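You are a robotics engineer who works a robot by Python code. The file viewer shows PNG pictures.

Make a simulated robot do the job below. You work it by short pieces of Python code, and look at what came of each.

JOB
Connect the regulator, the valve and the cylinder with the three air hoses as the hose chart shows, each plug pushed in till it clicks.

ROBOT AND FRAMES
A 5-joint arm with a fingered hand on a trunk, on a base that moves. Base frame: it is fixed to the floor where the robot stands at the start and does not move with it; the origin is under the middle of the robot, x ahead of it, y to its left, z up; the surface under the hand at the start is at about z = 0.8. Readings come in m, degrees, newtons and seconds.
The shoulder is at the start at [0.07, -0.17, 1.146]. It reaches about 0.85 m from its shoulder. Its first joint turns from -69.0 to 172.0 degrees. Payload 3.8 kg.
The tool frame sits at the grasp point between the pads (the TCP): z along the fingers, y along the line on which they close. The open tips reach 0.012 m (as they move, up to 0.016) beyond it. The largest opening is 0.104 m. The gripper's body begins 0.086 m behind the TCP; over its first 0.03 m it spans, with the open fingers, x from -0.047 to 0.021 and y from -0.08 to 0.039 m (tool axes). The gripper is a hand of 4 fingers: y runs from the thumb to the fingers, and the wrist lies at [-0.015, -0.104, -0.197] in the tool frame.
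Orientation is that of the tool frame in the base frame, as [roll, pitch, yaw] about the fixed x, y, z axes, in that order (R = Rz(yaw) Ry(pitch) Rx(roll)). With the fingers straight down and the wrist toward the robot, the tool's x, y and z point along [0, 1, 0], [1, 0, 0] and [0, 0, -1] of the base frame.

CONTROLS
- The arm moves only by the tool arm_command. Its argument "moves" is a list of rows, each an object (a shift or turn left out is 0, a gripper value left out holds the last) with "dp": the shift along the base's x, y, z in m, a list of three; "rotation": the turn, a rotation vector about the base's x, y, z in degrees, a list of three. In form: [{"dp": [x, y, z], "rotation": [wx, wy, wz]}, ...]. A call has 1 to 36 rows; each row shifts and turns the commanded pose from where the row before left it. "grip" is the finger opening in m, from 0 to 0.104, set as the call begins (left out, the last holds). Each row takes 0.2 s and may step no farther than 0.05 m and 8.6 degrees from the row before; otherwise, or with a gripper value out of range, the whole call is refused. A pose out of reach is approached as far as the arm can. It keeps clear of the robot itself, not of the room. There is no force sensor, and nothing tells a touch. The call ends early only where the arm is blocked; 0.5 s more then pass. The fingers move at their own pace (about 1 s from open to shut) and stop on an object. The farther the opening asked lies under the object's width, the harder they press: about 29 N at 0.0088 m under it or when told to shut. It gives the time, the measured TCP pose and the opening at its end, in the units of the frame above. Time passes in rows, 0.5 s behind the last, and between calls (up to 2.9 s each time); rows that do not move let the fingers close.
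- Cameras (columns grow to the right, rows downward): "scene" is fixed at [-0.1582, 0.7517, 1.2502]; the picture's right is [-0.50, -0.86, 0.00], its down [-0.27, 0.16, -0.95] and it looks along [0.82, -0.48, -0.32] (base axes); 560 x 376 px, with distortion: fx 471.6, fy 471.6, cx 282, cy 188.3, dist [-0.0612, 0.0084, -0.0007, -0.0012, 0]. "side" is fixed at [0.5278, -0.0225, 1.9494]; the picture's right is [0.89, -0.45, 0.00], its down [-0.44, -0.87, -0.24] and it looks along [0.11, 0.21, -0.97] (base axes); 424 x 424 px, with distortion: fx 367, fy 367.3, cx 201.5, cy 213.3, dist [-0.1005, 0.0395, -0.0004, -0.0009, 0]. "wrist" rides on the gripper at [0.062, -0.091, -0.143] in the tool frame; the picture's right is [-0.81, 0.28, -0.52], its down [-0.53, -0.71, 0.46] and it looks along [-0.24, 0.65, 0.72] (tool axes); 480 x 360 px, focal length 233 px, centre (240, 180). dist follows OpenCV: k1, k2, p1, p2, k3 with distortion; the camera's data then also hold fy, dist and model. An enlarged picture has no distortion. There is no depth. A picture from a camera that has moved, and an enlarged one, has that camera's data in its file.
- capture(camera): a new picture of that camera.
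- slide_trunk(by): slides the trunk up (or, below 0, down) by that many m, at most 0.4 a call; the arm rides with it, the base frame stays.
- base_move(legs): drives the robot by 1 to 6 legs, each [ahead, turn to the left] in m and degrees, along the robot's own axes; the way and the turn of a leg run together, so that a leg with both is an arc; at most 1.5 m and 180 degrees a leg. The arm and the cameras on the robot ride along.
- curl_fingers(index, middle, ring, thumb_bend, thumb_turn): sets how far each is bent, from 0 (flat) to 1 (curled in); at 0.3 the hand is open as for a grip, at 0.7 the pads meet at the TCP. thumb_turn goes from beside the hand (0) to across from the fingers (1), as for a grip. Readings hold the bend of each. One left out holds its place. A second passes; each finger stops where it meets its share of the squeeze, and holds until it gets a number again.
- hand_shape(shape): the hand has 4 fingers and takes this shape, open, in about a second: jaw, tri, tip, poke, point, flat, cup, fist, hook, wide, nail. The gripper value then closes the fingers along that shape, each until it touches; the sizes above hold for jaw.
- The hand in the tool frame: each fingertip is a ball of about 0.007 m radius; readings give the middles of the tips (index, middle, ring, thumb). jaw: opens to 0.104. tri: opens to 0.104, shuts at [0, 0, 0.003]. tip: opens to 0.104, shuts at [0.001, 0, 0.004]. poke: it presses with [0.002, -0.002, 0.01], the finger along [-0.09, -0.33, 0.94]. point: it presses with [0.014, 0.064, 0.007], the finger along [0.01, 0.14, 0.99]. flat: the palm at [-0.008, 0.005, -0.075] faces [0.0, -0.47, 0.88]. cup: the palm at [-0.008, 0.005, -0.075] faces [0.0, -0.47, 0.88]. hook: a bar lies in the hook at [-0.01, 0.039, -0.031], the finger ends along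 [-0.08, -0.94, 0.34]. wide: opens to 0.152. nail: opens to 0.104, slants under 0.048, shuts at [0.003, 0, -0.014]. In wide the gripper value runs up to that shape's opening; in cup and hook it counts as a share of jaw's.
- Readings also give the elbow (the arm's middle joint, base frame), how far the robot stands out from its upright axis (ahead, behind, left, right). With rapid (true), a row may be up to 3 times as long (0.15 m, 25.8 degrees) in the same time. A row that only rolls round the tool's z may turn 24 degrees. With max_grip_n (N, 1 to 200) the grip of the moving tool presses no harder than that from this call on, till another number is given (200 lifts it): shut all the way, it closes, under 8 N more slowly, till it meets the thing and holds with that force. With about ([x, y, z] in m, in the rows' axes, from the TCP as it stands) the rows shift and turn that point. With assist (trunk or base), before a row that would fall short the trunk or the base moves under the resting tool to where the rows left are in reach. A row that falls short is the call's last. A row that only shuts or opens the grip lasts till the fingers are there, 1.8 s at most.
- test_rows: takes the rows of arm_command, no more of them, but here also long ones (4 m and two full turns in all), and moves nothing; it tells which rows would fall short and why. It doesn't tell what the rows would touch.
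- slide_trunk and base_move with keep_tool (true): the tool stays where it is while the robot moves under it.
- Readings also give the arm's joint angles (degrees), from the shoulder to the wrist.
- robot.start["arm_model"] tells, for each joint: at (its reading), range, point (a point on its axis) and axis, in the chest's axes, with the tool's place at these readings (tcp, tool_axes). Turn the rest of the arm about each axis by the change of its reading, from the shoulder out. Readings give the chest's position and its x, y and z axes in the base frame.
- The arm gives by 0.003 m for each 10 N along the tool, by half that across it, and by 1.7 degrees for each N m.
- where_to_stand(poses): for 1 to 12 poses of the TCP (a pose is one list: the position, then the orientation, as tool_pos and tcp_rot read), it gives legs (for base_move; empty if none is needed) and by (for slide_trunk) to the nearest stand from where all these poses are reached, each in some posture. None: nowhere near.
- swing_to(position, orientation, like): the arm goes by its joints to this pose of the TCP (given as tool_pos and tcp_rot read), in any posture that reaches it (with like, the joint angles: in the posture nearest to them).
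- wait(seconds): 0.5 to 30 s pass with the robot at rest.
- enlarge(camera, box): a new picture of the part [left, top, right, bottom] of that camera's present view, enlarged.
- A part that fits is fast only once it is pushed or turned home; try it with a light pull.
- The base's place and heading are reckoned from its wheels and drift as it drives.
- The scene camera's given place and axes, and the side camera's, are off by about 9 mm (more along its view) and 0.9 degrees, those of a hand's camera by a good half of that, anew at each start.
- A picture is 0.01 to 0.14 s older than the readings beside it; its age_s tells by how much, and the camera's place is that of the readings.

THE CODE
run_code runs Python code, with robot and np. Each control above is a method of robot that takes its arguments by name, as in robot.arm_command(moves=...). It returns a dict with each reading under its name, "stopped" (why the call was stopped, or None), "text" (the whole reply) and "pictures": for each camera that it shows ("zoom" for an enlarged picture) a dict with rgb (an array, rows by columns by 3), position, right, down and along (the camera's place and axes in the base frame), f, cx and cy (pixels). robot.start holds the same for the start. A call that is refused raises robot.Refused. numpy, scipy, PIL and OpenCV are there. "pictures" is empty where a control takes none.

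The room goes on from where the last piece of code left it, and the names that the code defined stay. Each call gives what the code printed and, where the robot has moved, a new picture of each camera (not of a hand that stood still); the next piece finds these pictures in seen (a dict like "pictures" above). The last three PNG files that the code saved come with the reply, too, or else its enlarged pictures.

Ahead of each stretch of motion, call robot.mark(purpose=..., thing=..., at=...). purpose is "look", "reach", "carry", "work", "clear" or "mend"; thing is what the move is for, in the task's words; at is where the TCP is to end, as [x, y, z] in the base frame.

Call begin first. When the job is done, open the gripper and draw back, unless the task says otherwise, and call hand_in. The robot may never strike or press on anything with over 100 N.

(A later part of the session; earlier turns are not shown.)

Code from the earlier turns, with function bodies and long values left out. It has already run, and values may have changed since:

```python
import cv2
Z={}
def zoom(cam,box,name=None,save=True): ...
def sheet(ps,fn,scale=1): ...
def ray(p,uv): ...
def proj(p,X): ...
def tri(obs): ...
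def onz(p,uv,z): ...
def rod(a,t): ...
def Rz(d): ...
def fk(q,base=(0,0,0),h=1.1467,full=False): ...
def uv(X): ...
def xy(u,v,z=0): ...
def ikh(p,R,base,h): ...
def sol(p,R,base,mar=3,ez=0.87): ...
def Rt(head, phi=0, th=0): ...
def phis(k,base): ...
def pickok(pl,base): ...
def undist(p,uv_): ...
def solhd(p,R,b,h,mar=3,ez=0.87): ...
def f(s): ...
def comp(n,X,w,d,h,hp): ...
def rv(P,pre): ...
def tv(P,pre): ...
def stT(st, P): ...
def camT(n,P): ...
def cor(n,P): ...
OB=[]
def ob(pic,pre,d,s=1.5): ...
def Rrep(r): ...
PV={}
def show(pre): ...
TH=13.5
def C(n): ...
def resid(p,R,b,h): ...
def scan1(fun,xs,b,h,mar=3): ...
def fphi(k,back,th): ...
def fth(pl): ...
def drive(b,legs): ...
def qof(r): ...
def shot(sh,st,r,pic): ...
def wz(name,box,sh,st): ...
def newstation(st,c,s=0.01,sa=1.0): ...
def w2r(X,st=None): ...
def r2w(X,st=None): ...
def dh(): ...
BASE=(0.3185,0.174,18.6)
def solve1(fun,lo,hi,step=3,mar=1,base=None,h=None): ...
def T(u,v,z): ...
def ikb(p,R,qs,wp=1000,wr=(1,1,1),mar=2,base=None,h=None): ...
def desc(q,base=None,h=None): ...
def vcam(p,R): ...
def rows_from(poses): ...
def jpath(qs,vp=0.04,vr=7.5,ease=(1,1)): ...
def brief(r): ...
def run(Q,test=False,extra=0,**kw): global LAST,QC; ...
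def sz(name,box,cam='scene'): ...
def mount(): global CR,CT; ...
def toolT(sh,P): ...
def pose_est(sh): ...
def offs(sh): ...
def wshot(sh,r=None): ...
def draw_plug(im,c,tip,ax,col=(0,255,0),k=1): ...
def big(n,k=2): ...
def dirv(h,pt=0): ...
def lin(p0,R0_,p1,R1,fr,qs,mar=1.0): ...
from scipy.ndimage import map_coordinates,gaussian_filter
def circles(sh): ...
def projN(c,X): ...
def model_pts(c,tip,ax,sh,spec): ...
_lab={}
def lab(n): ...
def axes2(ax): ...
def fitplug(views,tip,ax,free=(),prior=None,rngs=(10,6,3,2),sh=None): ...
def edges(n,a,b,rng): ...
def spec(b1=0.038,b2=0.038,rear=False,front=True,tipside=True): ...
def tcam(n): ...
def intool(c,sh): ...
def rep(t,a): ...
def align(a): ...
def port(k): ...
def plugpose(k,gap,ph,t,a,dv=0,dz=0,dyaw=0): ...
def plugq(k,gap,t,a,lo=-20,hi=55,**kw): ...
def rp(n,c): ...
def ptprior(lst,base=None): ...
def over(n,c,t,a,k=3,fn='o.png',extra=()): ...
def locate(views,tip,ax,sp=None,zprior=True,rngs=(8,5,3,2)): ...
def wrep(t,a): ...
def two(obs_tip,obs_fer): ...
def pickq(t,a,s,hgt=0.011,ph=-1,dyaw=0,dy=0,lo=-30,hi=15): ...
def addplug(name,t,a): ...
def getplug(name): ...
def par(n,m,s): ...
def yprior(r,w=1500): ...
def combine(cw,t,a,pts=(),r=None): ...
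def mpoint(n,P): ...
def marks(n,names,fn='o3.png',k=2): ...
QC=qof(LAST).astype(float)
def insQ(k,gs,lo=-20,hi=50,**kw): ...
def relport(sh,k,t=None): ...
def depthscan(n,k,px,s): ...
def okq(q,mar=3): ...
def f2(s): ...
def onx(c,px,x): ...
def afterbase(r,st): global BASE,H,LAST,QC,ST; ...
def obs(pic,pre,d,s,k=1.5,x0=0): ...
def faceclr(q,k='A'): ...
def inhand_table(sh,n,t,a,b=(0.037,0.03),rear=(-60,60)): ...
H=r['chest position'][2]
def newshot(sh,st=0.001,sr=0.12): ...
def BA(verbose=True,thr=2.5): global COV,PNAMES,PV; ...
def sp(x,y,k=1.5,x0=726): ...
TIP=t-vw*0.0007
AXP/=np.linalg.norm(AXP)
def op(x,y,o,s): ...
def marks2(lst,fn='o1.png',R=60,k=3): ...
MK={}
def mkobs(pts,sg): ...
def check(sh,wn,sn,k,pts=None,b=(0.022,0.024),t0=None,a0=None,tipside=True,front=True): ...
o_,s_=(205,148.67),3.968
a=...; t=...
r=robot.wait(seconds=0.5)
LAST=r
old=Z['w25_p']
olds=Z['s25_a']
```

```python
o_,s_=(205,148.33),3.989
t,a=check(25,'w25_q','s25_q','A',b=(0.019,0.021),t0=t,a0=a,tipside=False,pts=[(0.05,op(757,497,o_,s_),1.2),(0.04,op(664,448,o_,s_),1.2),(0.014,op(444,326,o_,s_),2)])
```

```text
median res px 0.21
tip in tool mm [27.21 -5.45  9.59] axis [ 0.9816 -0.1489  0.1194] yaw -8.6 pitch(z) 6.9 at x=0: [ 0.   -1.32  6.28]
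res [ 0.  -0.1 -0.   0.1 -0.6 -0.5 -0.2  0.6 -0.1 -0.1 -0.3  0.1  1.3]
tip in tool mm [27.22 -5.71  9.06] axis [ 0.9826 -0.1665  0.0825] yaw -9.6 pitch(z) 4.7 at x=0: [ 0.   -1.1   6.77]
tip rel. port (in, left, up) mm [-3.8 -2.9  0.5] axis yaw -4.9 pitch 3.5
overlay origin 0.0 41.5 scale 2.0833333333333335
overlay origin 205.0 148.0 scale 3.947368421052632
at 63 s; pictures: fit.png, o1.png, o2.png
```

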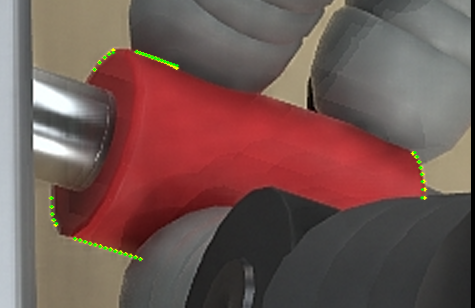

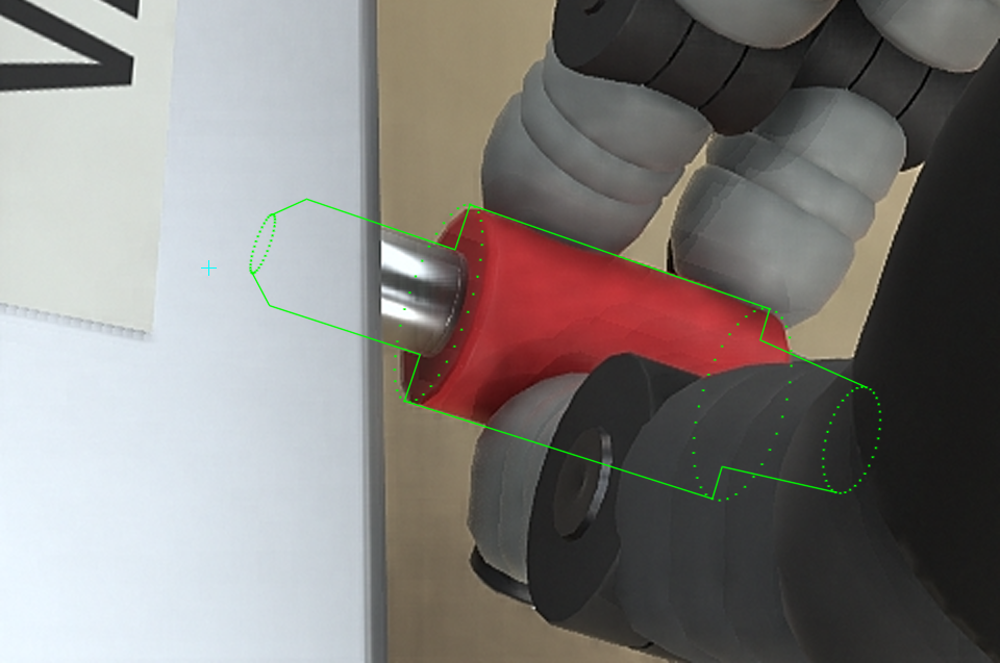

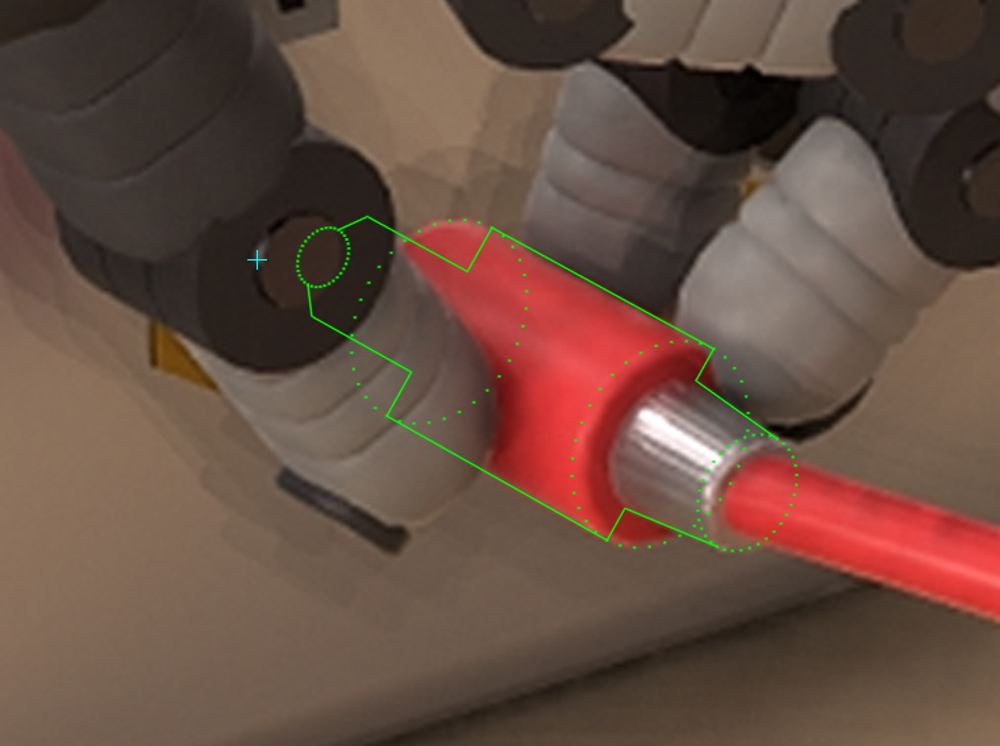

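```python
TIP,AXP=t,a;OFF=offs(25)[0];print(OFF)
Q=insQ('A',(0.0032,0.0022,0.0005,-0.002,-0.005,-0.008),lo=-35)
Q[1]=(Q[0]*0.4+Q[1]*0.6)
for q in Q: print(desc(q))
robot.mark(purpose='work',thing='red hose plug into A',at=[float(v) for v in plugpose('A',-0.014,-13,TIP,AXP)[0]])
r=run(Q);wshot(26);print(r['chest axes'])
wz('w26_p',[185,190,285,265],26,2);sz('s26_a',[222,185,267,215])
print(relport(26,'A'));X,yw=port('A');axw=dirv(yw)
sheet([Z['w26_p'],Z['s26_a']],'o1.png',1.5);over('s26_a',C('s26_a'),X+axw*0.007,axw,k=2,fn='o2.png')
```

```text
[ 0.0014 -0.0019  0.0029]
q [  -0.9   28.4   62.5 -108.   156.6] uvz [0.8756 0.0302 0.8428] head -13.0 th -10.5 phi -14.9
q [  -1.9   28.7   64.1 -107.7  153.3] uvz [0.8761 0.0302 0.8436] head -10.1 th -8.4 phi -14.7
q [  -2.4   29.    65.  -107.4  151. ] uvz [0.8772 0.0302 0.8442] head -8.2 th -7.1 phi -14.6
q [  -2.1   29.1   64.6 -107.2  150.8] uvz [0.8789 0.0302 0.8442] head -8.2 th -7.1 phi -14.5
q [  -1.8   29.3   64.  -106.9  150.6] uvz [0.8814 0.0302 0.8442] head -8.2 th -7.1 phi -14.5
q [  -1.3   29.4   63.3 -106.5  150.3] uvz [0.8844 0.0302 0.8442] head -8.2 th -7.1 phi -14.5
q [  -0.9   29.6   62.6 -106.2  150.1] uvz [0.8874 0.0302 0.8442] head -8.2 th -7.0 phi -14.4
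t 64.8 stopped None pos [0.8578, 0.2165, 0.8477] rot [165.3, -7.1, 3.5] open 0.0072 q [  -0.9   29.7   63.2 -107.1  150.2] chest [0.3174, 0.1762, 1.4419] [-0.897, 0.043]
   tips [[0.008, 0.0037, 0.0022], [-0.0089, 0.0067, 0.0002], [-0.0251, -0.0032, -0.0649], [-0.0001, -0.0028, -0.0001]] [0.71, 0.71, 1.0, 0.75, 1.0]
   aim [0.8576 0.2165 0.8442] q [  -0.9   29.6   62.6 -106.2  150.1] err mm [0.2 0.  3.5] rot err [-0.3 -0.1 -0.3]
[[0.3057, 0.9521, -0.0003], [-0.9521, 0.3057, 0.0008], [0.0008, 0.0001, 1.0]]
[7.7 0.6 0.5]
overlay origin 164.5 128.5 scale 3.0303030303030303
at 65 s; pictures: scene, wrist, side, o1.png, o2.png
```

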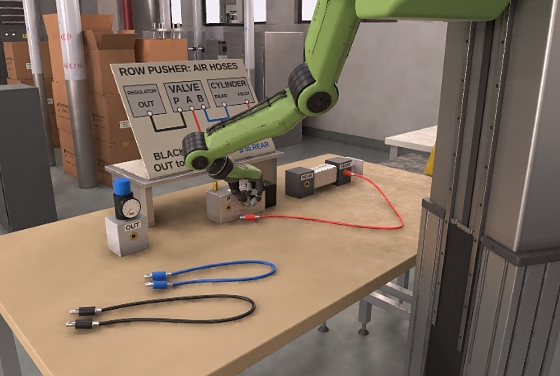

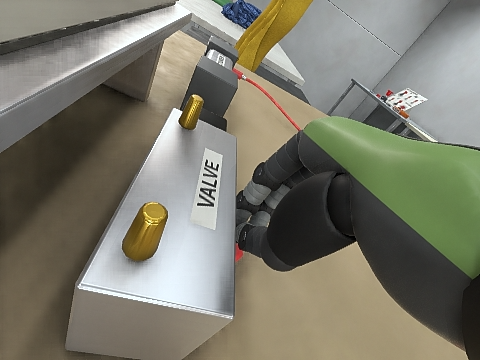

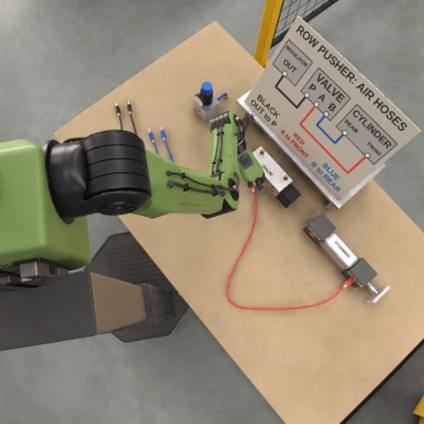

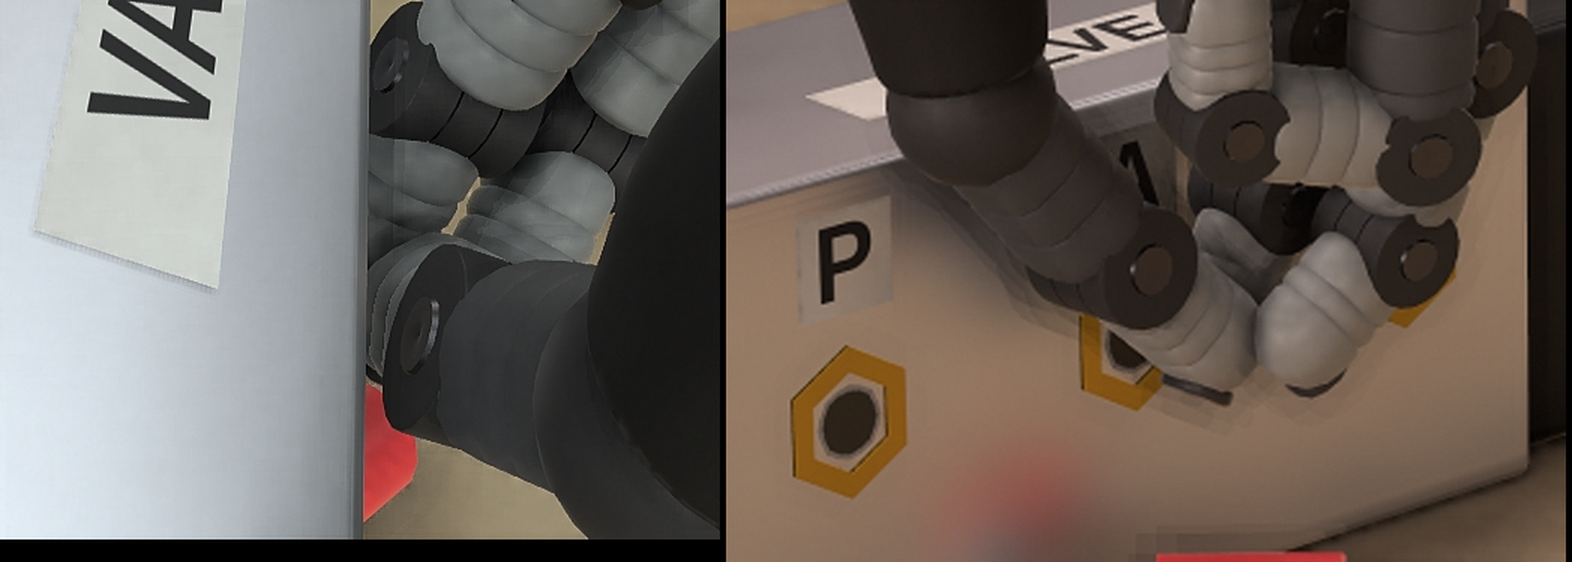

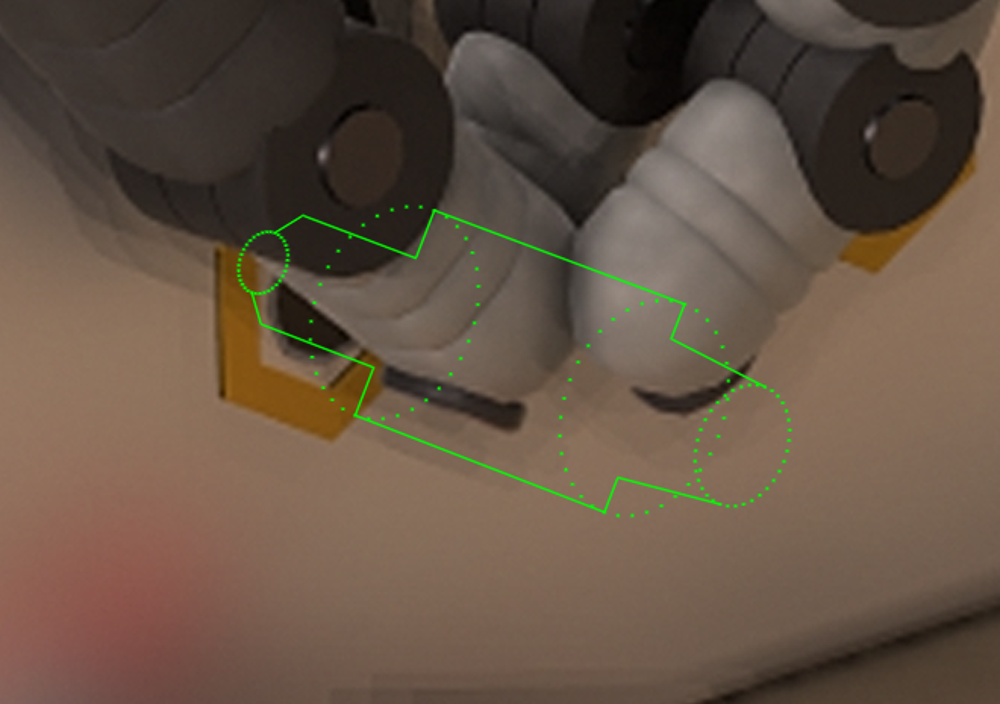

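```python
sz('s27_r1',[220,198,280,238]);sz('t27_r1',[225,158,285,218],'side');sheet([Z['s27_r1'],Z['t27_r1']],'o1.png',1.5)
```

```text
at 65 s; pictures: o1.png
```

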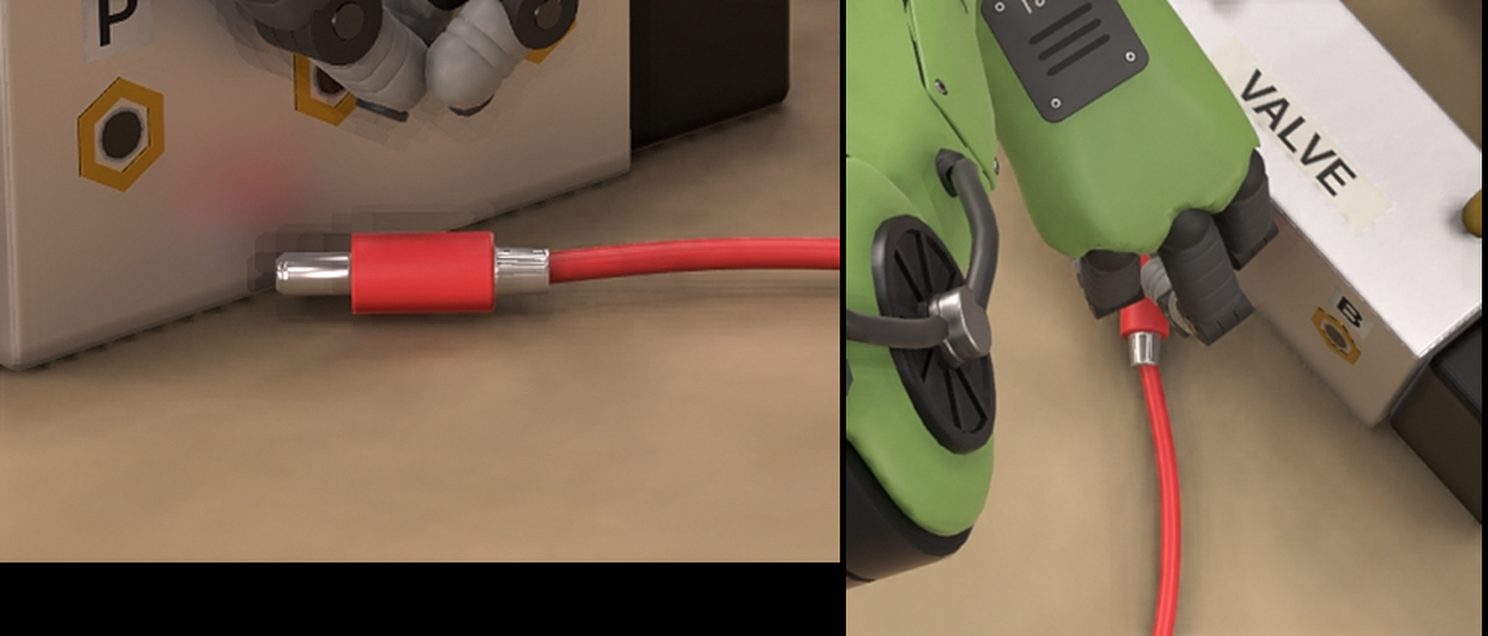

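```python
F=tri([(C('s27_r1'),sp(549,269,x0=0)),(C('t27_r1'),sp(1146,364,x0=846))]);print(uv(F[0]),F[1])
Tp=onz(C('s27_r1'),sp(276,275,x0=0),PV['z0']+0.0072);print(uv(Tp),np.linalg.norm(Tp-F[0]))
Rr=onz(C('t27_r1'),sp(1144,325,x0=846),PV['z0']+0.0072);print(uv(Rr))
a1=(Tp-F[0])/np.linalg.norm(Tp-F[0]);t1=F[0]+a1*0.05;wrep(t1,a1)
for s in (0.028,0.033):
  for dyaw in(-20,-25,-30,-35):
    q=pickq(t1,a1,s,dyaw=dyaw,hgt=0.0095,ph=0);print(s,dyaw,desc(q),faceclr(q))
```

```text
[0.8682 0.0119 0.8082] [0.0004 0.0004]
[0.8991 0.0508 0.8086] 0.049651245287794916
[0.8763 0.022  0.8086]
tip uvz [0.8993 0.0511 0.8086] head 51.5 pitch 0.4
0.028 -20 q [-19.7  32.4  79.3 -78.6 125.2] uvz [0.881  0.031  0.8081] head 31.6 th -1.2 phi -0.0 [1.2, -5.8, -10.2, 7.0, -0.2, -10.5]
0.028 -25 q [-19.5  32.1  79.1 -79.5 130.6] uvz [0.881  0.031  0.8081] head 26.6 th -3.9 phi -0.0 [2.4, -3.4, -6.5, 10.4, 5.2, -6.2]
0.028 -30 q [-19.   31.6  78.7 -80.7 135.8] uvz [0.8809 0.031  0.8081] head 21.5 th -6.3 phi 0.0 [3.7, -0.7, -2.5, 13.8, 10.6, -1.8]
0.028 -35 q [-18.2  31.1  78.1 -82.  140.7] uvz [0.8809 0.031  0.8081] head 16.6 th -8.5 phi 0.0 [5.2, 2.0, 1.5, 17.2, 15.9, 2.7]
0.033 -20 q [-20.7  32.5  80.  -78.4 125.8] uvz [0.8779 0.027  0.8081] head 31.6 th -1.5 phi -0.0 [4.3, -2.7, -7.0, 10.1, 3.0, -7.2]
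0.033 -25 q [-20.5  32.2  79.8 -79.3 131.3] uvz [0.8779 0.027  0.8081] head 26.6 th -4.1 phi -0.0 [5.5, -0.2, -3.3, 13.5, 8.3, -2.9]
0.033 -30 q [-19.9  31.7  79.4 -80.4 136.4] uvz [0.8778 0.0271 0.8081] head 21.6 th -6.5 phi 0.0 [6.8, 2.4, 0.7, 16.9, 13.7, 1.5]
0.033 -35 q [-19.2  31.2  78.8 -81.8 141.3] uvz [0.8778 0.0271 0.8081] head 16.5 th -8.7 phi 0.0 [8.3, 5.1, 4.8, 20.4, 19.1, 6.0]
at 65 s; pictures: none, as the robot has not moved
```

```python
OFF=np.array([0.0008,-0.0010,0.0027])
qg=pickq(t1,a1,0.0315,dyaw=-35,hgt=0.0118,ph=0,dy=0.0005);pg,Rg=fk(qg,BASE,H);bk=-dirv(TH-dh())
pc,Rc=fk(QC,BASE,H)
qa=ikb(pc+bk*0.010,fk(QC*0.7+qg*0.3,BASE,H)[1],QC)
qb=ikb(pg+[0,0,0.024]+bk*0.002,Rg,qg)
Qa=jpath([QC,qa,qb],vp=0.015,vr=6.5,ease=(1,0))
Q=list(Qa)+[ikb(pg+[0,0,dz],Rg,qg) for dz in (0.015,0.007,0.002,0)]
for q in Q: print(desc(q),faceclr(q)[:3])
robot.mark(purpose='mend',thing='dropped red hose plug',at=[float(v) for v in pg])
r=run(Q,grip=0.032);wshot(28)
wz('w28_a',[170,160,310,265],28,2);sz('s28_a',[220,198,280,238]);sheet([Z['w28_a'],Z['s28_a']],'o1.png',1.5)
t,a=inhand_table(28,'w28_a',t1,a1,b=(0.024,0.02),rear=(10,70))
```

```text
q [  -0.9   29.6   62.6 -106.2  150.1] uvz [0.8874 0.0302 0.8442] head -8.2 th -7.0 phi -14.4 [8.8, 9.6, 9.9]
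q [  -2.8   29.6   65.6 -105.8  149.8] uvz [0.8851 0.0306 0.8443] head -6.4 th -7.2 phi -13.5 [10.4, 11.0, 11.5]
q [  -6.5   29.9   71.1 -104.6  149.2] uvz [0.8807 0.0316 0.8447] head -3.0 th -7.6 phi -11.5 [13.3, 13.6, 14.4]
q [ -11.7   30.4   77.2 -101.5  147.9] uvz [0.8739 0.0272 0.8428] head 2.2 th -7.8 phi -9.1 [18.0, 17.6, 18.4]
q [-15.9  31.1  81.7 -97.5 146.5] uvz [0.8716 0.0262 0.8409] head 7.2 th -8.4 phi -6.5 [18.4, 17.2, 17.9]
q [-19.3  32.   84.7 -92.6 144.9] uvz [0.8726 0.0271 0.8385] head 12.2 th -9.1 phi -3.8 [15.4, 13.5, 14.1]
q [-22.1  33.1  86.  -86.6 143.2] uvz [0.8772 0.0269 0.8344] head 17.2 th -10.1 phi -1.4 [9.1, 6.3, 6.6]
q [-21.   32.6  83.4 -84.8 142.6] uvz [0.8792 0.0269 0.8255] head 16.9 th -9.8 phi -0.9 [7.1, 4.2, 4.4]
q [-20.2  32.   81.3 -83.2 142.1] uvz [0.8793 0.0268 0.8175] head 16.7 th -9.4 phi -0.4 [7.2, 4.2, 4.1]
q [-19.7  31.7  80.  -82.3 141.9] uvz [0.8793 0.0268 0.8125] head 16.6 th -9.2 phi -0.1 [7.2, 4.2, 4.0]
q [-19.5  31.5  79.4 -81.9 141.8] uvz [0.8793 0.0268 0.8105] head 16.5 th -9.2 phi 0.0 [7.2, 4.2, 4.0]
t 67.2 stopped None pos [0.8511, 0.211, 0.8138] rot [179.9, -9.3, 28.4] open 0.0321 q [-19.8  31.7  80.4 -82.6 141.9] chest [0.3166, 0.1759, 1.4419] [-0.897, 0.043]
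   tips [[0.0086, 0.0221, 0.0044], [-0.0084, 0.0235, 0.0046], [-0.0248, -0.0074, -0.0552], [-0.0002, -0.0245, 0.0033]] [0.58, 0.58, 0.95, 0.58, 1.0]
   aim [0.8503 0.2115 0.8105] q [-19.5  31.5  79.4 -81.9 141.8] err mm [ 0.8 -0.5  3.3] rot err [-0.  -0.2 -0.1]
tip in tool mm [ 24.17 -16.36   9.39] axis [ 0.8099 -0.5729  0.1255] yaw -35.3 pitch(z) 7.2 at x=0: [0.   0.74 5.65]
median res px 0.16
tip in tool mm [ 26.6  -17.75   9.69] axis [ 0.8175 -0.5617  0.1271] yaw -34.5 pitch(z) 7.3 at x=0: [0.   0.53 5.56]
body rear x -0.006103122119057381 TCP height 0.012555211990919135
at 67 s; pictures: scene, wrist, side, o1.png, fit.png
```

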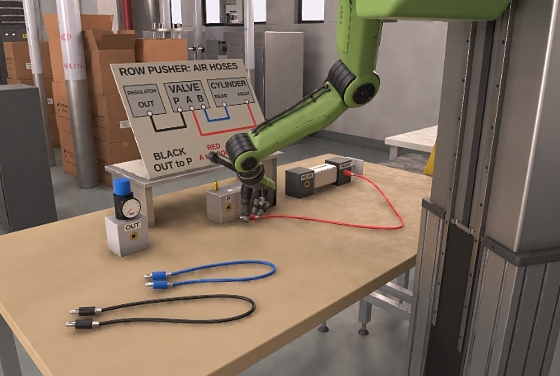

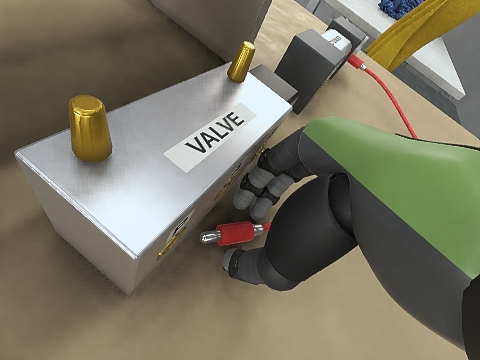

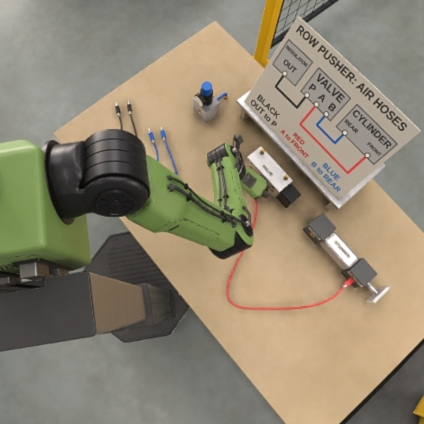

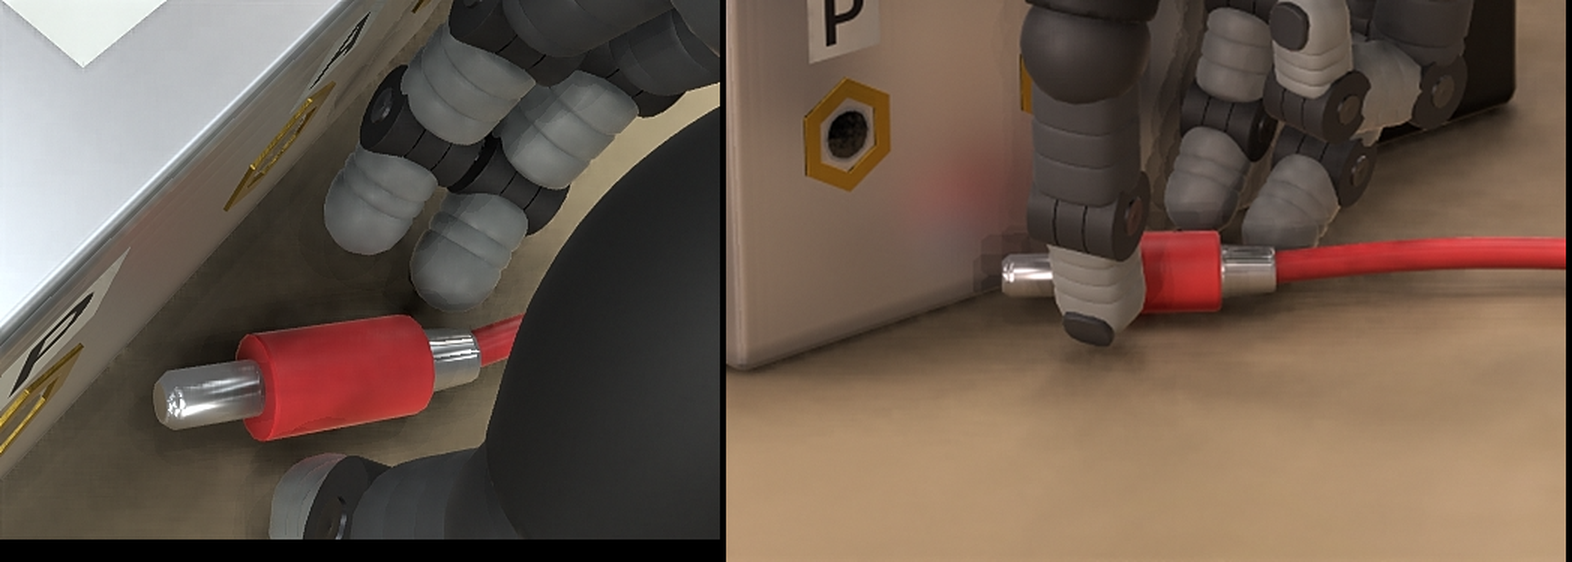

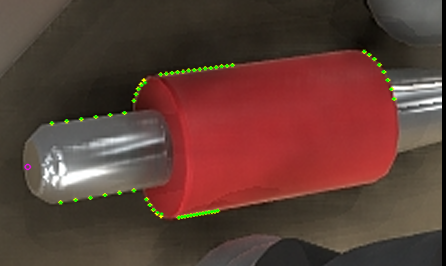

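```python
q=ikb(pg+bk*0.001+[0,0,-0.0012],Rg,QC)
r=run([QC,q],extra=2,grip=0.0155,max_grip_n=8);wshot(29)
wz('w29_a',[190,185,280,252.5],29,2);sz('s29_a',[220,198,280,238]);sheet([Z['w29_a'],Z['s29_a']],'o1.png',1.5)
```

```text
t 68.3 stopped None pos [0.849, 0.2105, 0.8125] rot [179.8, -9.2, 28.5] open 0.0189 q [-19.8  31.7  80.2 -82.4 142. ] chest [0.3166, 0.176, 1.4419] [-0.897, 0.043]
   tips [[0.008, 0.0147, 0.0037], [-0.0078, 0.0145, 0.0024], [-0.0248, -0.0069, -0.0588], [-0.0008, -0.0126, 0.0017]] [0.65, 0.65, 0.97, 0.63, 1.0]
   aim [0.8493 0.2113 0.8094] q [-19.5  31.4  79.3 -81.7 141.8] err mm [-0.3 -0.8  3.1] rot err [-0.2 -0.2  0.1]
at 68 s; pictures: scene, wrist, side, o1.png
```

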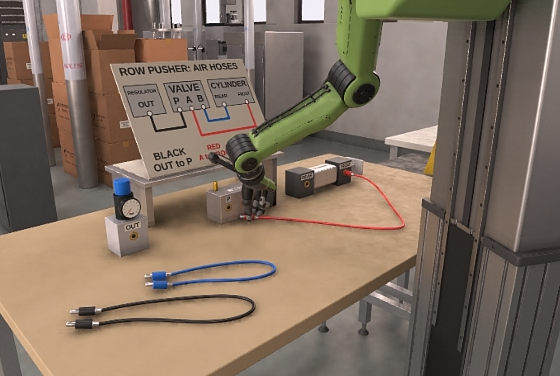

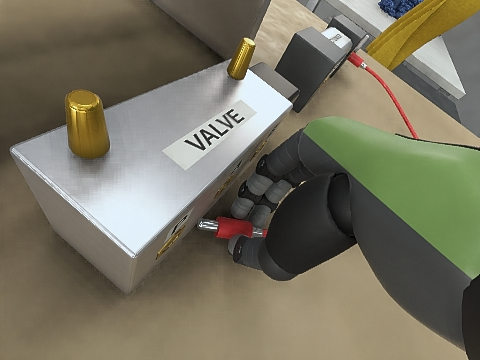

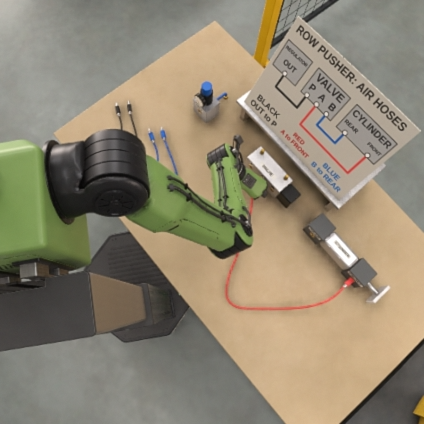

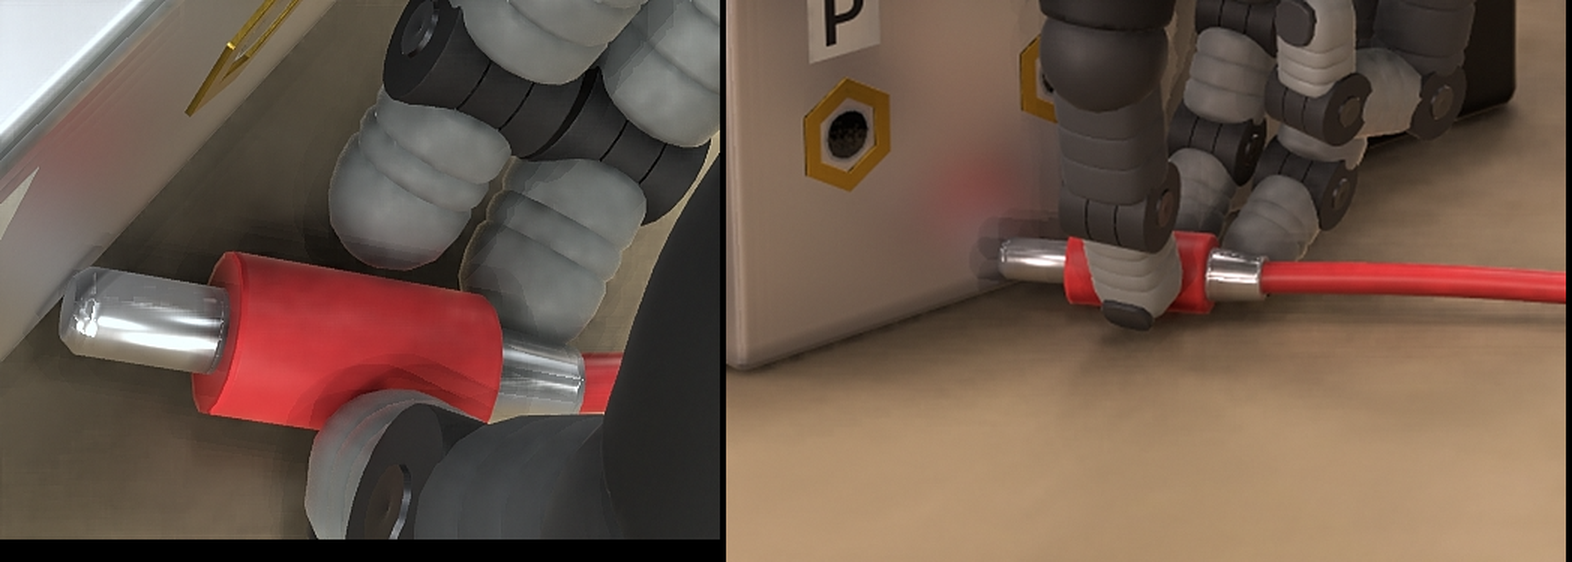

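```python
a0=Rz(-17)@np.array([1,0,0.1]);a0/=np.linalg.norm(a0);t0=np.array([0,0.001,0.004])+a0*0.035
t,a,_=fitplug([('w29_a',tcam('w29_a'),spec(0.034,0.024,rear=(-30,70)))],t0,a0,prior=lambda t,a,s:[((t-a*0.035)[2]-0.0035)*1000,(a[2]-0.1)*50],rngs=(14,10,6,3,2));rep(t,a)
for u_,v_ in [(0.85,0.03),(0.85,-0.01),(0.85,-0.04),(0.83,-0.04)]:
    print(u_,v_,[(hd,[round(x[0],1) for x in solve1(lambda th:(T(u_,v_,0.811),Rt(hd+TH-dh(),0,th)),-30,20)]) for hd in (20,30,35,40,45,50)])
sz('t29',[200,165,370,335],'side')
```

```text
median res px 0.27
tip in tool mm [32.5  -8.34 10.78] axis [ 0.9416 -0.28    0.1872] yaw -16.6 pitch(z) 10.8 at x=0: [0.   1.33 4.32]
0.85 0.03 [(20, [np.float64(-4.7)]), (30, [np.float64(1.1)]), (35, [np.float64(5.0)]), (40, [np.float64(11.6)]), (45, []), (50, [])]
0.85 -0.01 [(20, [np.float64(-8.6)]), (30, [np.float64(-3.8)]), (35, [np.float64(-1.1)]), (40, [np.float64(2.2)]), (45, [np.float64(6.6)]), (50, [])]
0.85 -0.04 [(20, [np.float64(-10.7)]), (30, [np.float64(-6.1)]), (35, [np.float64(-3.6)]), (40, [np.float64(-0.8)]), (45, [np.float64(2.6)]), (50, [np.float64(7.0)])]
0.83 -0.04 [(20, [np.float64(-8.8)]), (30, [np.float64(-3.8)]), (35, [np.float64(-1.0)]), (40, [np.float64(2.3)]), (45, [np.float64(6.4)]), (50, [np.float64(13.1)])]
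at 68 s; pictures: fit.png
```

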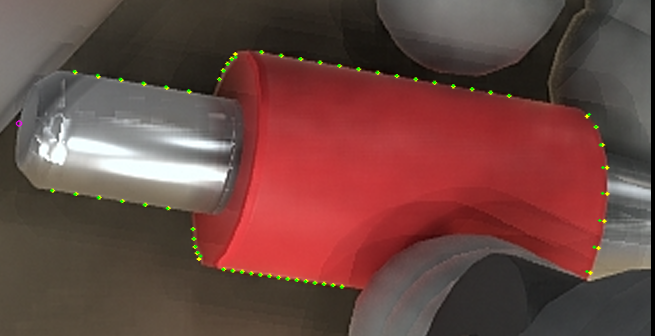

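```python
def tblq(u_,v_,hgt,hd,ph=0): return solve1(lambda th:(T(u_,v_,PV['z0']+hgt)-OFF,Rt(hd+TH-dh(),ph,th)),-30,20)[0][1]
Q=jpath([QC,tblq(0.866,0.015,0.0125,16),tblq(0.85,-0.042,0.013,15)],vp=0.016,vr=6)
for q in Q: print(desc(q))
r=run(Q)
r=robot.arm_command(moves=[dict(dp=[0,0,0])],grip=0.026);LAST=r;brief(r);wshot(30)
wz('w30_a',[180,175,300,265],30,2);sz('s30_a',[240,195,300,235]);sheet([Z['w30_a'],Z['s30_a']],'o1.png',1.5)
```

```text
q [-19.5  31.4  79.3 -81.7 141.8] uvz [0.8783 0.0268 0.8094] head 16.5 th -9.1 phi 0.1
q [-20.5  31.4  80.4 -81.9 142.5] uvz [0.8739 0.0239 0.8103] head 16.4 th -9.2 phi 0.1
q [-22.4  31.5  82.  -82.1 143.8] uvz [0.8661 0.0168 0.8113] head 16.0 th -9.5 phi 0.0
q [-24.5  31.7  83.  -81.8 145.5] uvz [0.8582 0.0038 0.8109] head 15.5 th -9.7 phi -0.4
q [-27.   32.1  84.  -80.8 147.5] uvz [ 0.8523 -0.0103  0.811 ] head 15.1 th -10.3 phi -0.6
q [-29.6  32.8  84.8 -78.9 149.8] uvz [ 0.8492 -0.0252  0.8114] head 14.9 th -11.4 phi -0.5
q [-31.6  33.5  85.1 -76.9 151.5] uvz [ 0.849  -0.0358  0.8117] head 15.0 th -12.4 phi -0.2
q [-32.5  33.9  85.1 -75.7 152.4] uvz [ 0.8495 -0.0411  0.8118] head 15.0 th -13.0 phi 0.0
t 70.2 stopped None pos [0.8351, 0.1385, 0.8149] rot [180.0, -13.3, 26.8] open 0.0136 q [-32.7  34.1  85.7 -76.1 152.7] chest [0.3173, 0.1756, 1.443] [-0.897, 0.043]
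   tips [[0.0078, 0.0145, 0.0046], [-0.009, 0.0115, 0.0035], [-0.0248, -0.0068, -0.0573], [0.0006, -0.0146, 0.0028]] [0.65, 0.66, 0.96, 0.65, 1.0]
   aim [0.8351 0.1389 0.8118] q [-32.5  33.9  85.1 -75.7 152.4] err mm [-0.  -0.4  3.1] rot err [ 0.1 -0.3 -0.1]
t 71.1 stopped None pos [0.8351, 0.1387, 0.8148] rot [180.0, -13.3, 26.8] open 0.027 q [-32.6  34.1  85.7 -76.1 152.7] chest [0.3174, 0.1756, 1.4429] [-0.897, 0.043]
   tips [[0.0083, 0.0202, 0.0034], [-0.009, 0.0201, 0.0035], [-0.0255, -0.0065, -0.0557], [0.0002, -0.021, 0.0032]] [0.6, 0.6, 0.95, 0.6, 1.0]
at 71 s; pictures: scene, wrist, side, o1.png
```

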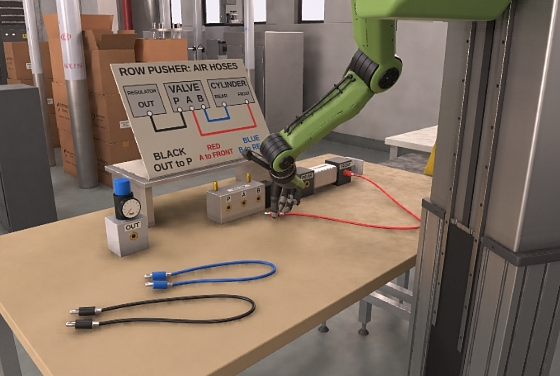

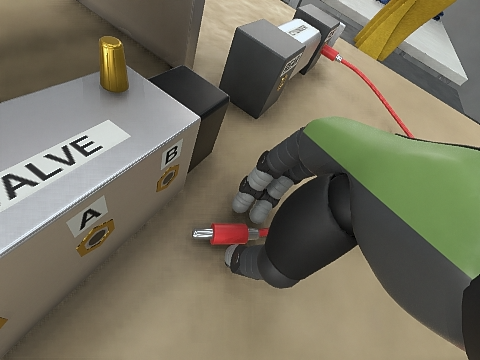

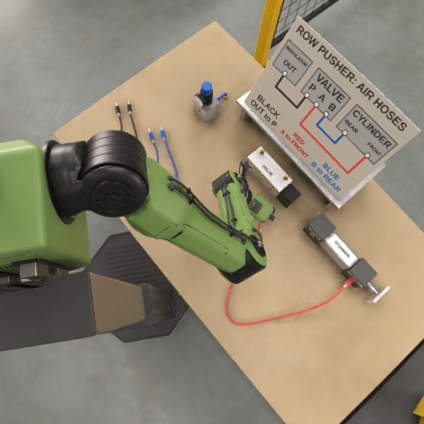

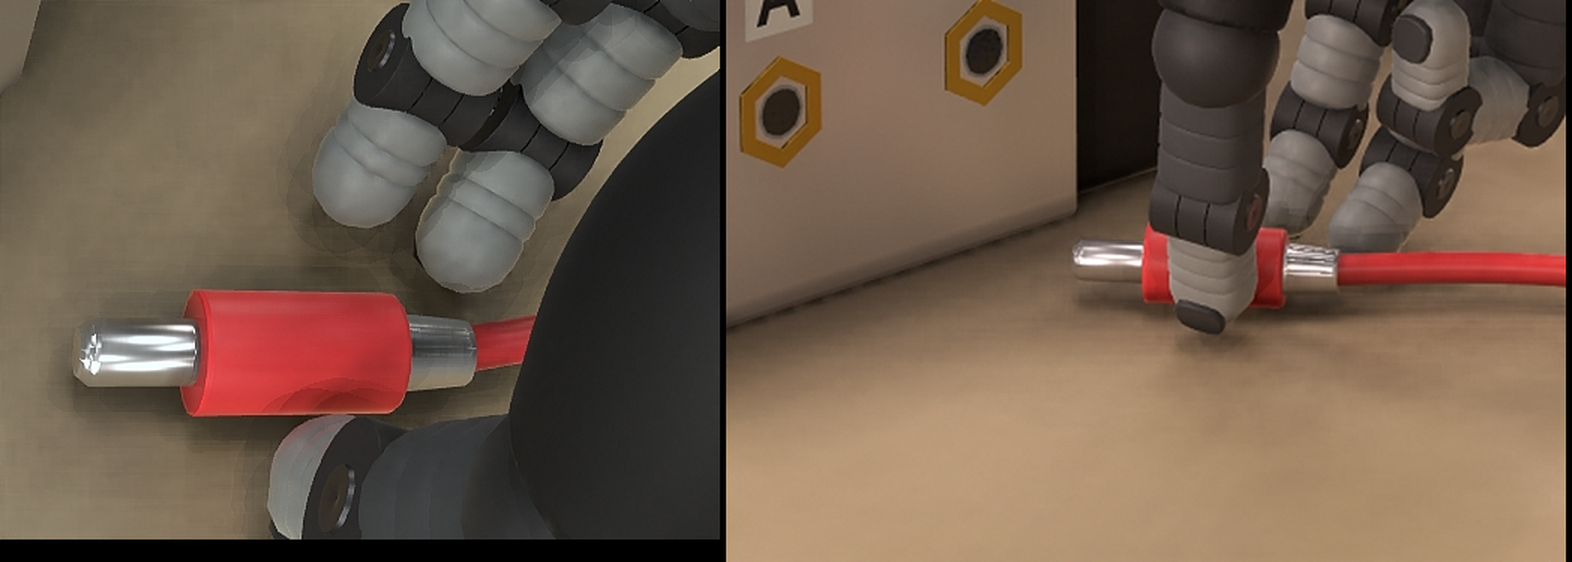

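```python
H=LAST['chest position'][2]
wz('w30_b',[70,140,230,260],30,2)
def portpx(n,m,R=0.006):
    """centre of the dark port disc near the predicted place"""
    c=C(n);X=mpoint(m,PV);yw=PV[m.split(':')[0]+'_yaw'];e1=dirv(yw+90);e2=np.array([0,0,1.])
    g=np.arange(-0.014,0.01401,0.0002);A,B=np.meshgrid(g,g);P_=projN(c,X+A[...,None]*e1+B[...,None]*e2)
    L=cv2.cvtColor(Z[n]['rgb'].astype(np.uint8),cv2.COLOR_RGB2LAB).astype(float)
    I=np.stack([map_coordinates(L[...,j],[P_[...,1],P_[...,0]],order=1,mode='nearest') for j in range(3)],-1)
    gy,gx=np.gradient(gaussian_filter(I[...,0],1.2));best=None;t=np.linspace(0,2*np.pi,72,endpoint=False)
    for r_ in (0.0042,0.0044,0.0046):
        for a_ in np.arange(-0.005,0.00501,0.0002):
            bs=np.arange(-0.005,0.00501,0.0002)
            xx=(a_+r_*np.cos(t)+0.014)/0.0002+0*bs[:,None];yy=(bs[:,None]+r_*np.sin(t)+0.014)/0.0002
            v=map_coordinates(gx,[yy,xx],order=1)*np.cos(t)+map_coordinates(gy,[yy,xx],order=1)*np.sin(t)
            sc=(np.sign(v)*np.sqrt(abs(v))).mean(1);i=sc.argmax()
            if best is None or sc[i]>best[0]: best=(sc[i],a_,bs[i],r_)
    p=proj(c,X+best[1]*e1+best[2]*e2);print(n,m,'score %.2f offset mm %.1f %.1f r %.1f'%(best[0],best[1]*1e3,best[2]*1e3,best[3]*1e3),p.round(1));return p
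for m in('val:A','val:B'):
    OB.append(('w30_b',m,portpx('w30_b',m),1.0));OB.append(('s30_a',m,portpx('s30_a',m),1.0))
a1=dirv(TH+40);t1=xy(0.877,-0.017,PV['z0']+0.0075)
addplug('r1c',t1,a1)
obs('w30_a','fr:r1c',dict(tip=(79,354),fer=(468,352)),1.5);obs('s30_a','fr:r1c',dict(tip=(1073,260),fer=(1335,270)),1.5,x0=726)
BA();t1,a1=getplug('r1c');print(offs(30));marks('w30_b',['val:A','val:B'],'o1.png')
OFF=offs(30)[0]
for dyaw in(0,-3,-6):
    q=pickq(t1,a1,0.0285,dyaw=dyaw,hgt=0.0095,ph=0,hi=20);print(dyaw,desc(q),faceclr(q))
```

```text
w30_b val:A score 4.36 offset mm 0.8 0.4 r 4.4 [ 81.1 292.2]
s30_a val:A score 3.90 offset mm 0.2 -0.2 r 4.6 [36.  74.7]
w30_b val:B score 3.55 offset mm 1.0 -0.0 r 4.6 [294.  114.4]
s30_a val:B score 4.01 offset mm -0.0 -0.2 r 4.6 [171.8  33.9]
cost 132.7 n 440
tip uvz [ 0.8782 -0.0172  0.8077] head 39.1 pitch -0.9
(array([-0.0001,  0.0001,  0.001 ]), array([ 0.091 , -0.1123, -0.1769]))
val:A [ 81.3 292.5]
val:B [294.3 113.6]
0 q [-33.7  36.3  84.8 -68.7 127.6] uvz [ 0.8564 -0.0355  0.81  ] head 39.1 th -1.4 phi -0.0 [25.3, 17.2, 12.4, 28.1, 19.6, 13.3]
-3 q [-33.6  36.   84.8 -69.2 130.9] uvz [ 0.8563 -0.0355  0.8099] head 36.1 th -3.1 phi 0.0 [25.9, 18.6, 14.5, 30.1, 22.6, 15.6]
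-6 q [-33.4  35.8  84.8 -69.9 134.1] uvz [ 0.8563 -0.0355  0.81  ] head 33.1 th -4.7 phi -0.0 [26.4, 19.8, 16.5, 32.0, 25.6, 17.9]
at 71 s; pictures: o1.png
```

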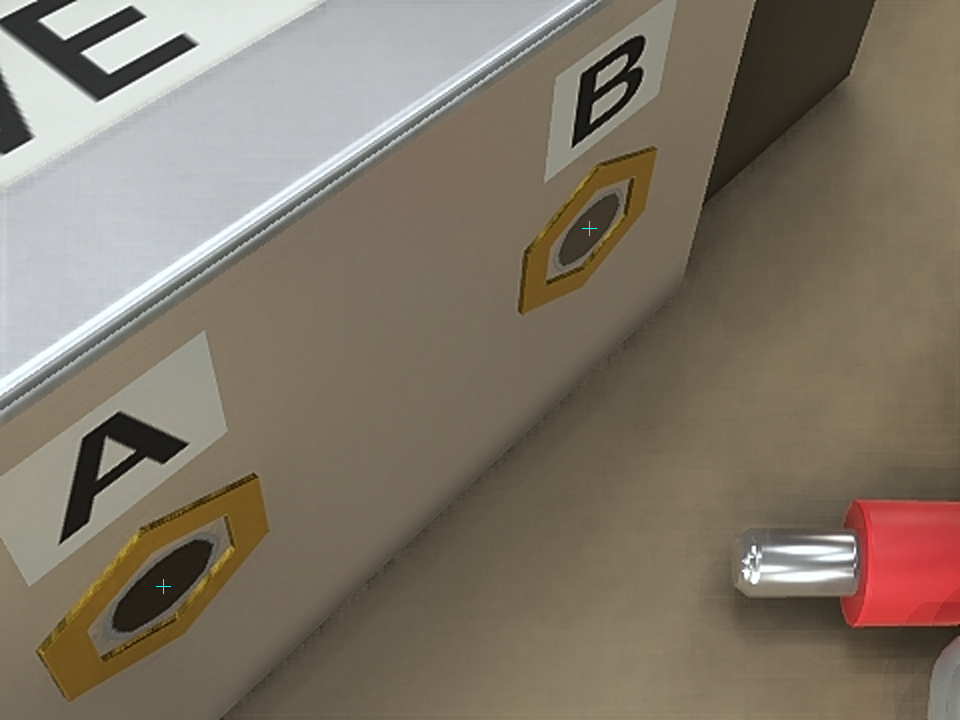

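```python
OFF[2]=0.0018
qg=pickq(t1,a1,0.0283,dyaw=-2.5,hgt=0.0092,ph=0,hi=20);pg,Rg=fk(qg,BASE,H)
Q=list(jpath([QC,ikb(pg+[0,0,0.0015],Rg,qg)],vp=0.008,vr=7,ease=(1,0)))+[qg]
for q in Q: print(desc(q))
robot.mark(purpose='mend',thing='dropped red hose plug',at=[float(v) for v in pg])
r=run(Q);wshot(31)
wz('w31_a',[180,175,300,265],31,2);sz('s31_a',[240,195,300,235]);sheet([Z['w31_a'],Z['s31_a']],'o1.png',1.5)
t,a=inhand_table(31,'w31_a',t1,np.r_[a1[:2],0],b=(0.037,0.028),rear=(-40,70))
```

```text
q [-32.5  33.9  85.1 -75.7 152.4] uvz [ 0.8495 -0.0413  0.8128] head 15.0 th -13.0 phi 0.0
q [-32.6  34.1  85.1 -75.1 150.5] uvz [ 0.8502 -0.0406  0.8124] head 16.9 th -12.1 phi -0.1
q [-32.8  34.5  85.  -74.  146.7] uvz [ 0.8515 -0.0393  0.8118] head 20.6 th -10.3 phi -0.2
q [-33.1  35.   85.  -72.5 141.2] uvz [ 0.8532 -0.0377  0.8111] head 25.9 th -7.7 phi -0.3
q [-33.3  35.6  84.9 -70.9 135.7] uvz [ 0.8549 -0.0364  0.8106] head 31.3 th -5.2 phi -0.2
q [-33.6  36.1  84.9 -69.3 130.3] uvz [ 0.8564 -0.0354  0.8104] head 36.6 th -2.8 phi -0.1
q [-33.4  36.   84.5 -69.1 130.1] uvz [ 0.8564 -0.0354  0.8089] head 36.6 th -2.7 phi 0.0
t 72.6 stopped None pos [0.8394, 0.1472, 0.8126] rot [179.9, -2.7, 48.7] open 0.028 q [-33.7  36.3  85.3 -69.7 130.2] chest [0.3169, 0.1759, 1.4426] [-0.897, 0.043]
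   tips [[0.0083, 0.0202, 0.0034], [-0.009, 0.0201, 0.0035], [-0.0255, -0.0065, -0.0557], [0.0002, -0.021, 0.0032]] [0.6, 0.6, 0.95, 0.59, 1.0]
   aim [0.8407 0.1461 0.8089] q [-33.4  36.   84.5 -69.1 130.1] err mm [-1.3  1.1  3.7] rot err [-0.1 -0.1  0.2]
tip in tool mm [28.48 -1.84  5.87] axis [ 0.998  -0.0399  0.0464] yaw -2.3 pitch(z) 2.7 at x=0: [ 0.   -0.7   4.55]
median res px 0.22
tip in tool mm [29.77 -1.58  4.35] axis [ 0.998  -0.0424  0.0466] yaw -2.4 pitch(z) 2.7 at x=0: [ 0.   -0.31  2.96]
body rear x -0.01014889730694369 TCP height 0.01089720582527487
at 73 s; pictures: scene, wrist, side, o1.png, fit.png
```

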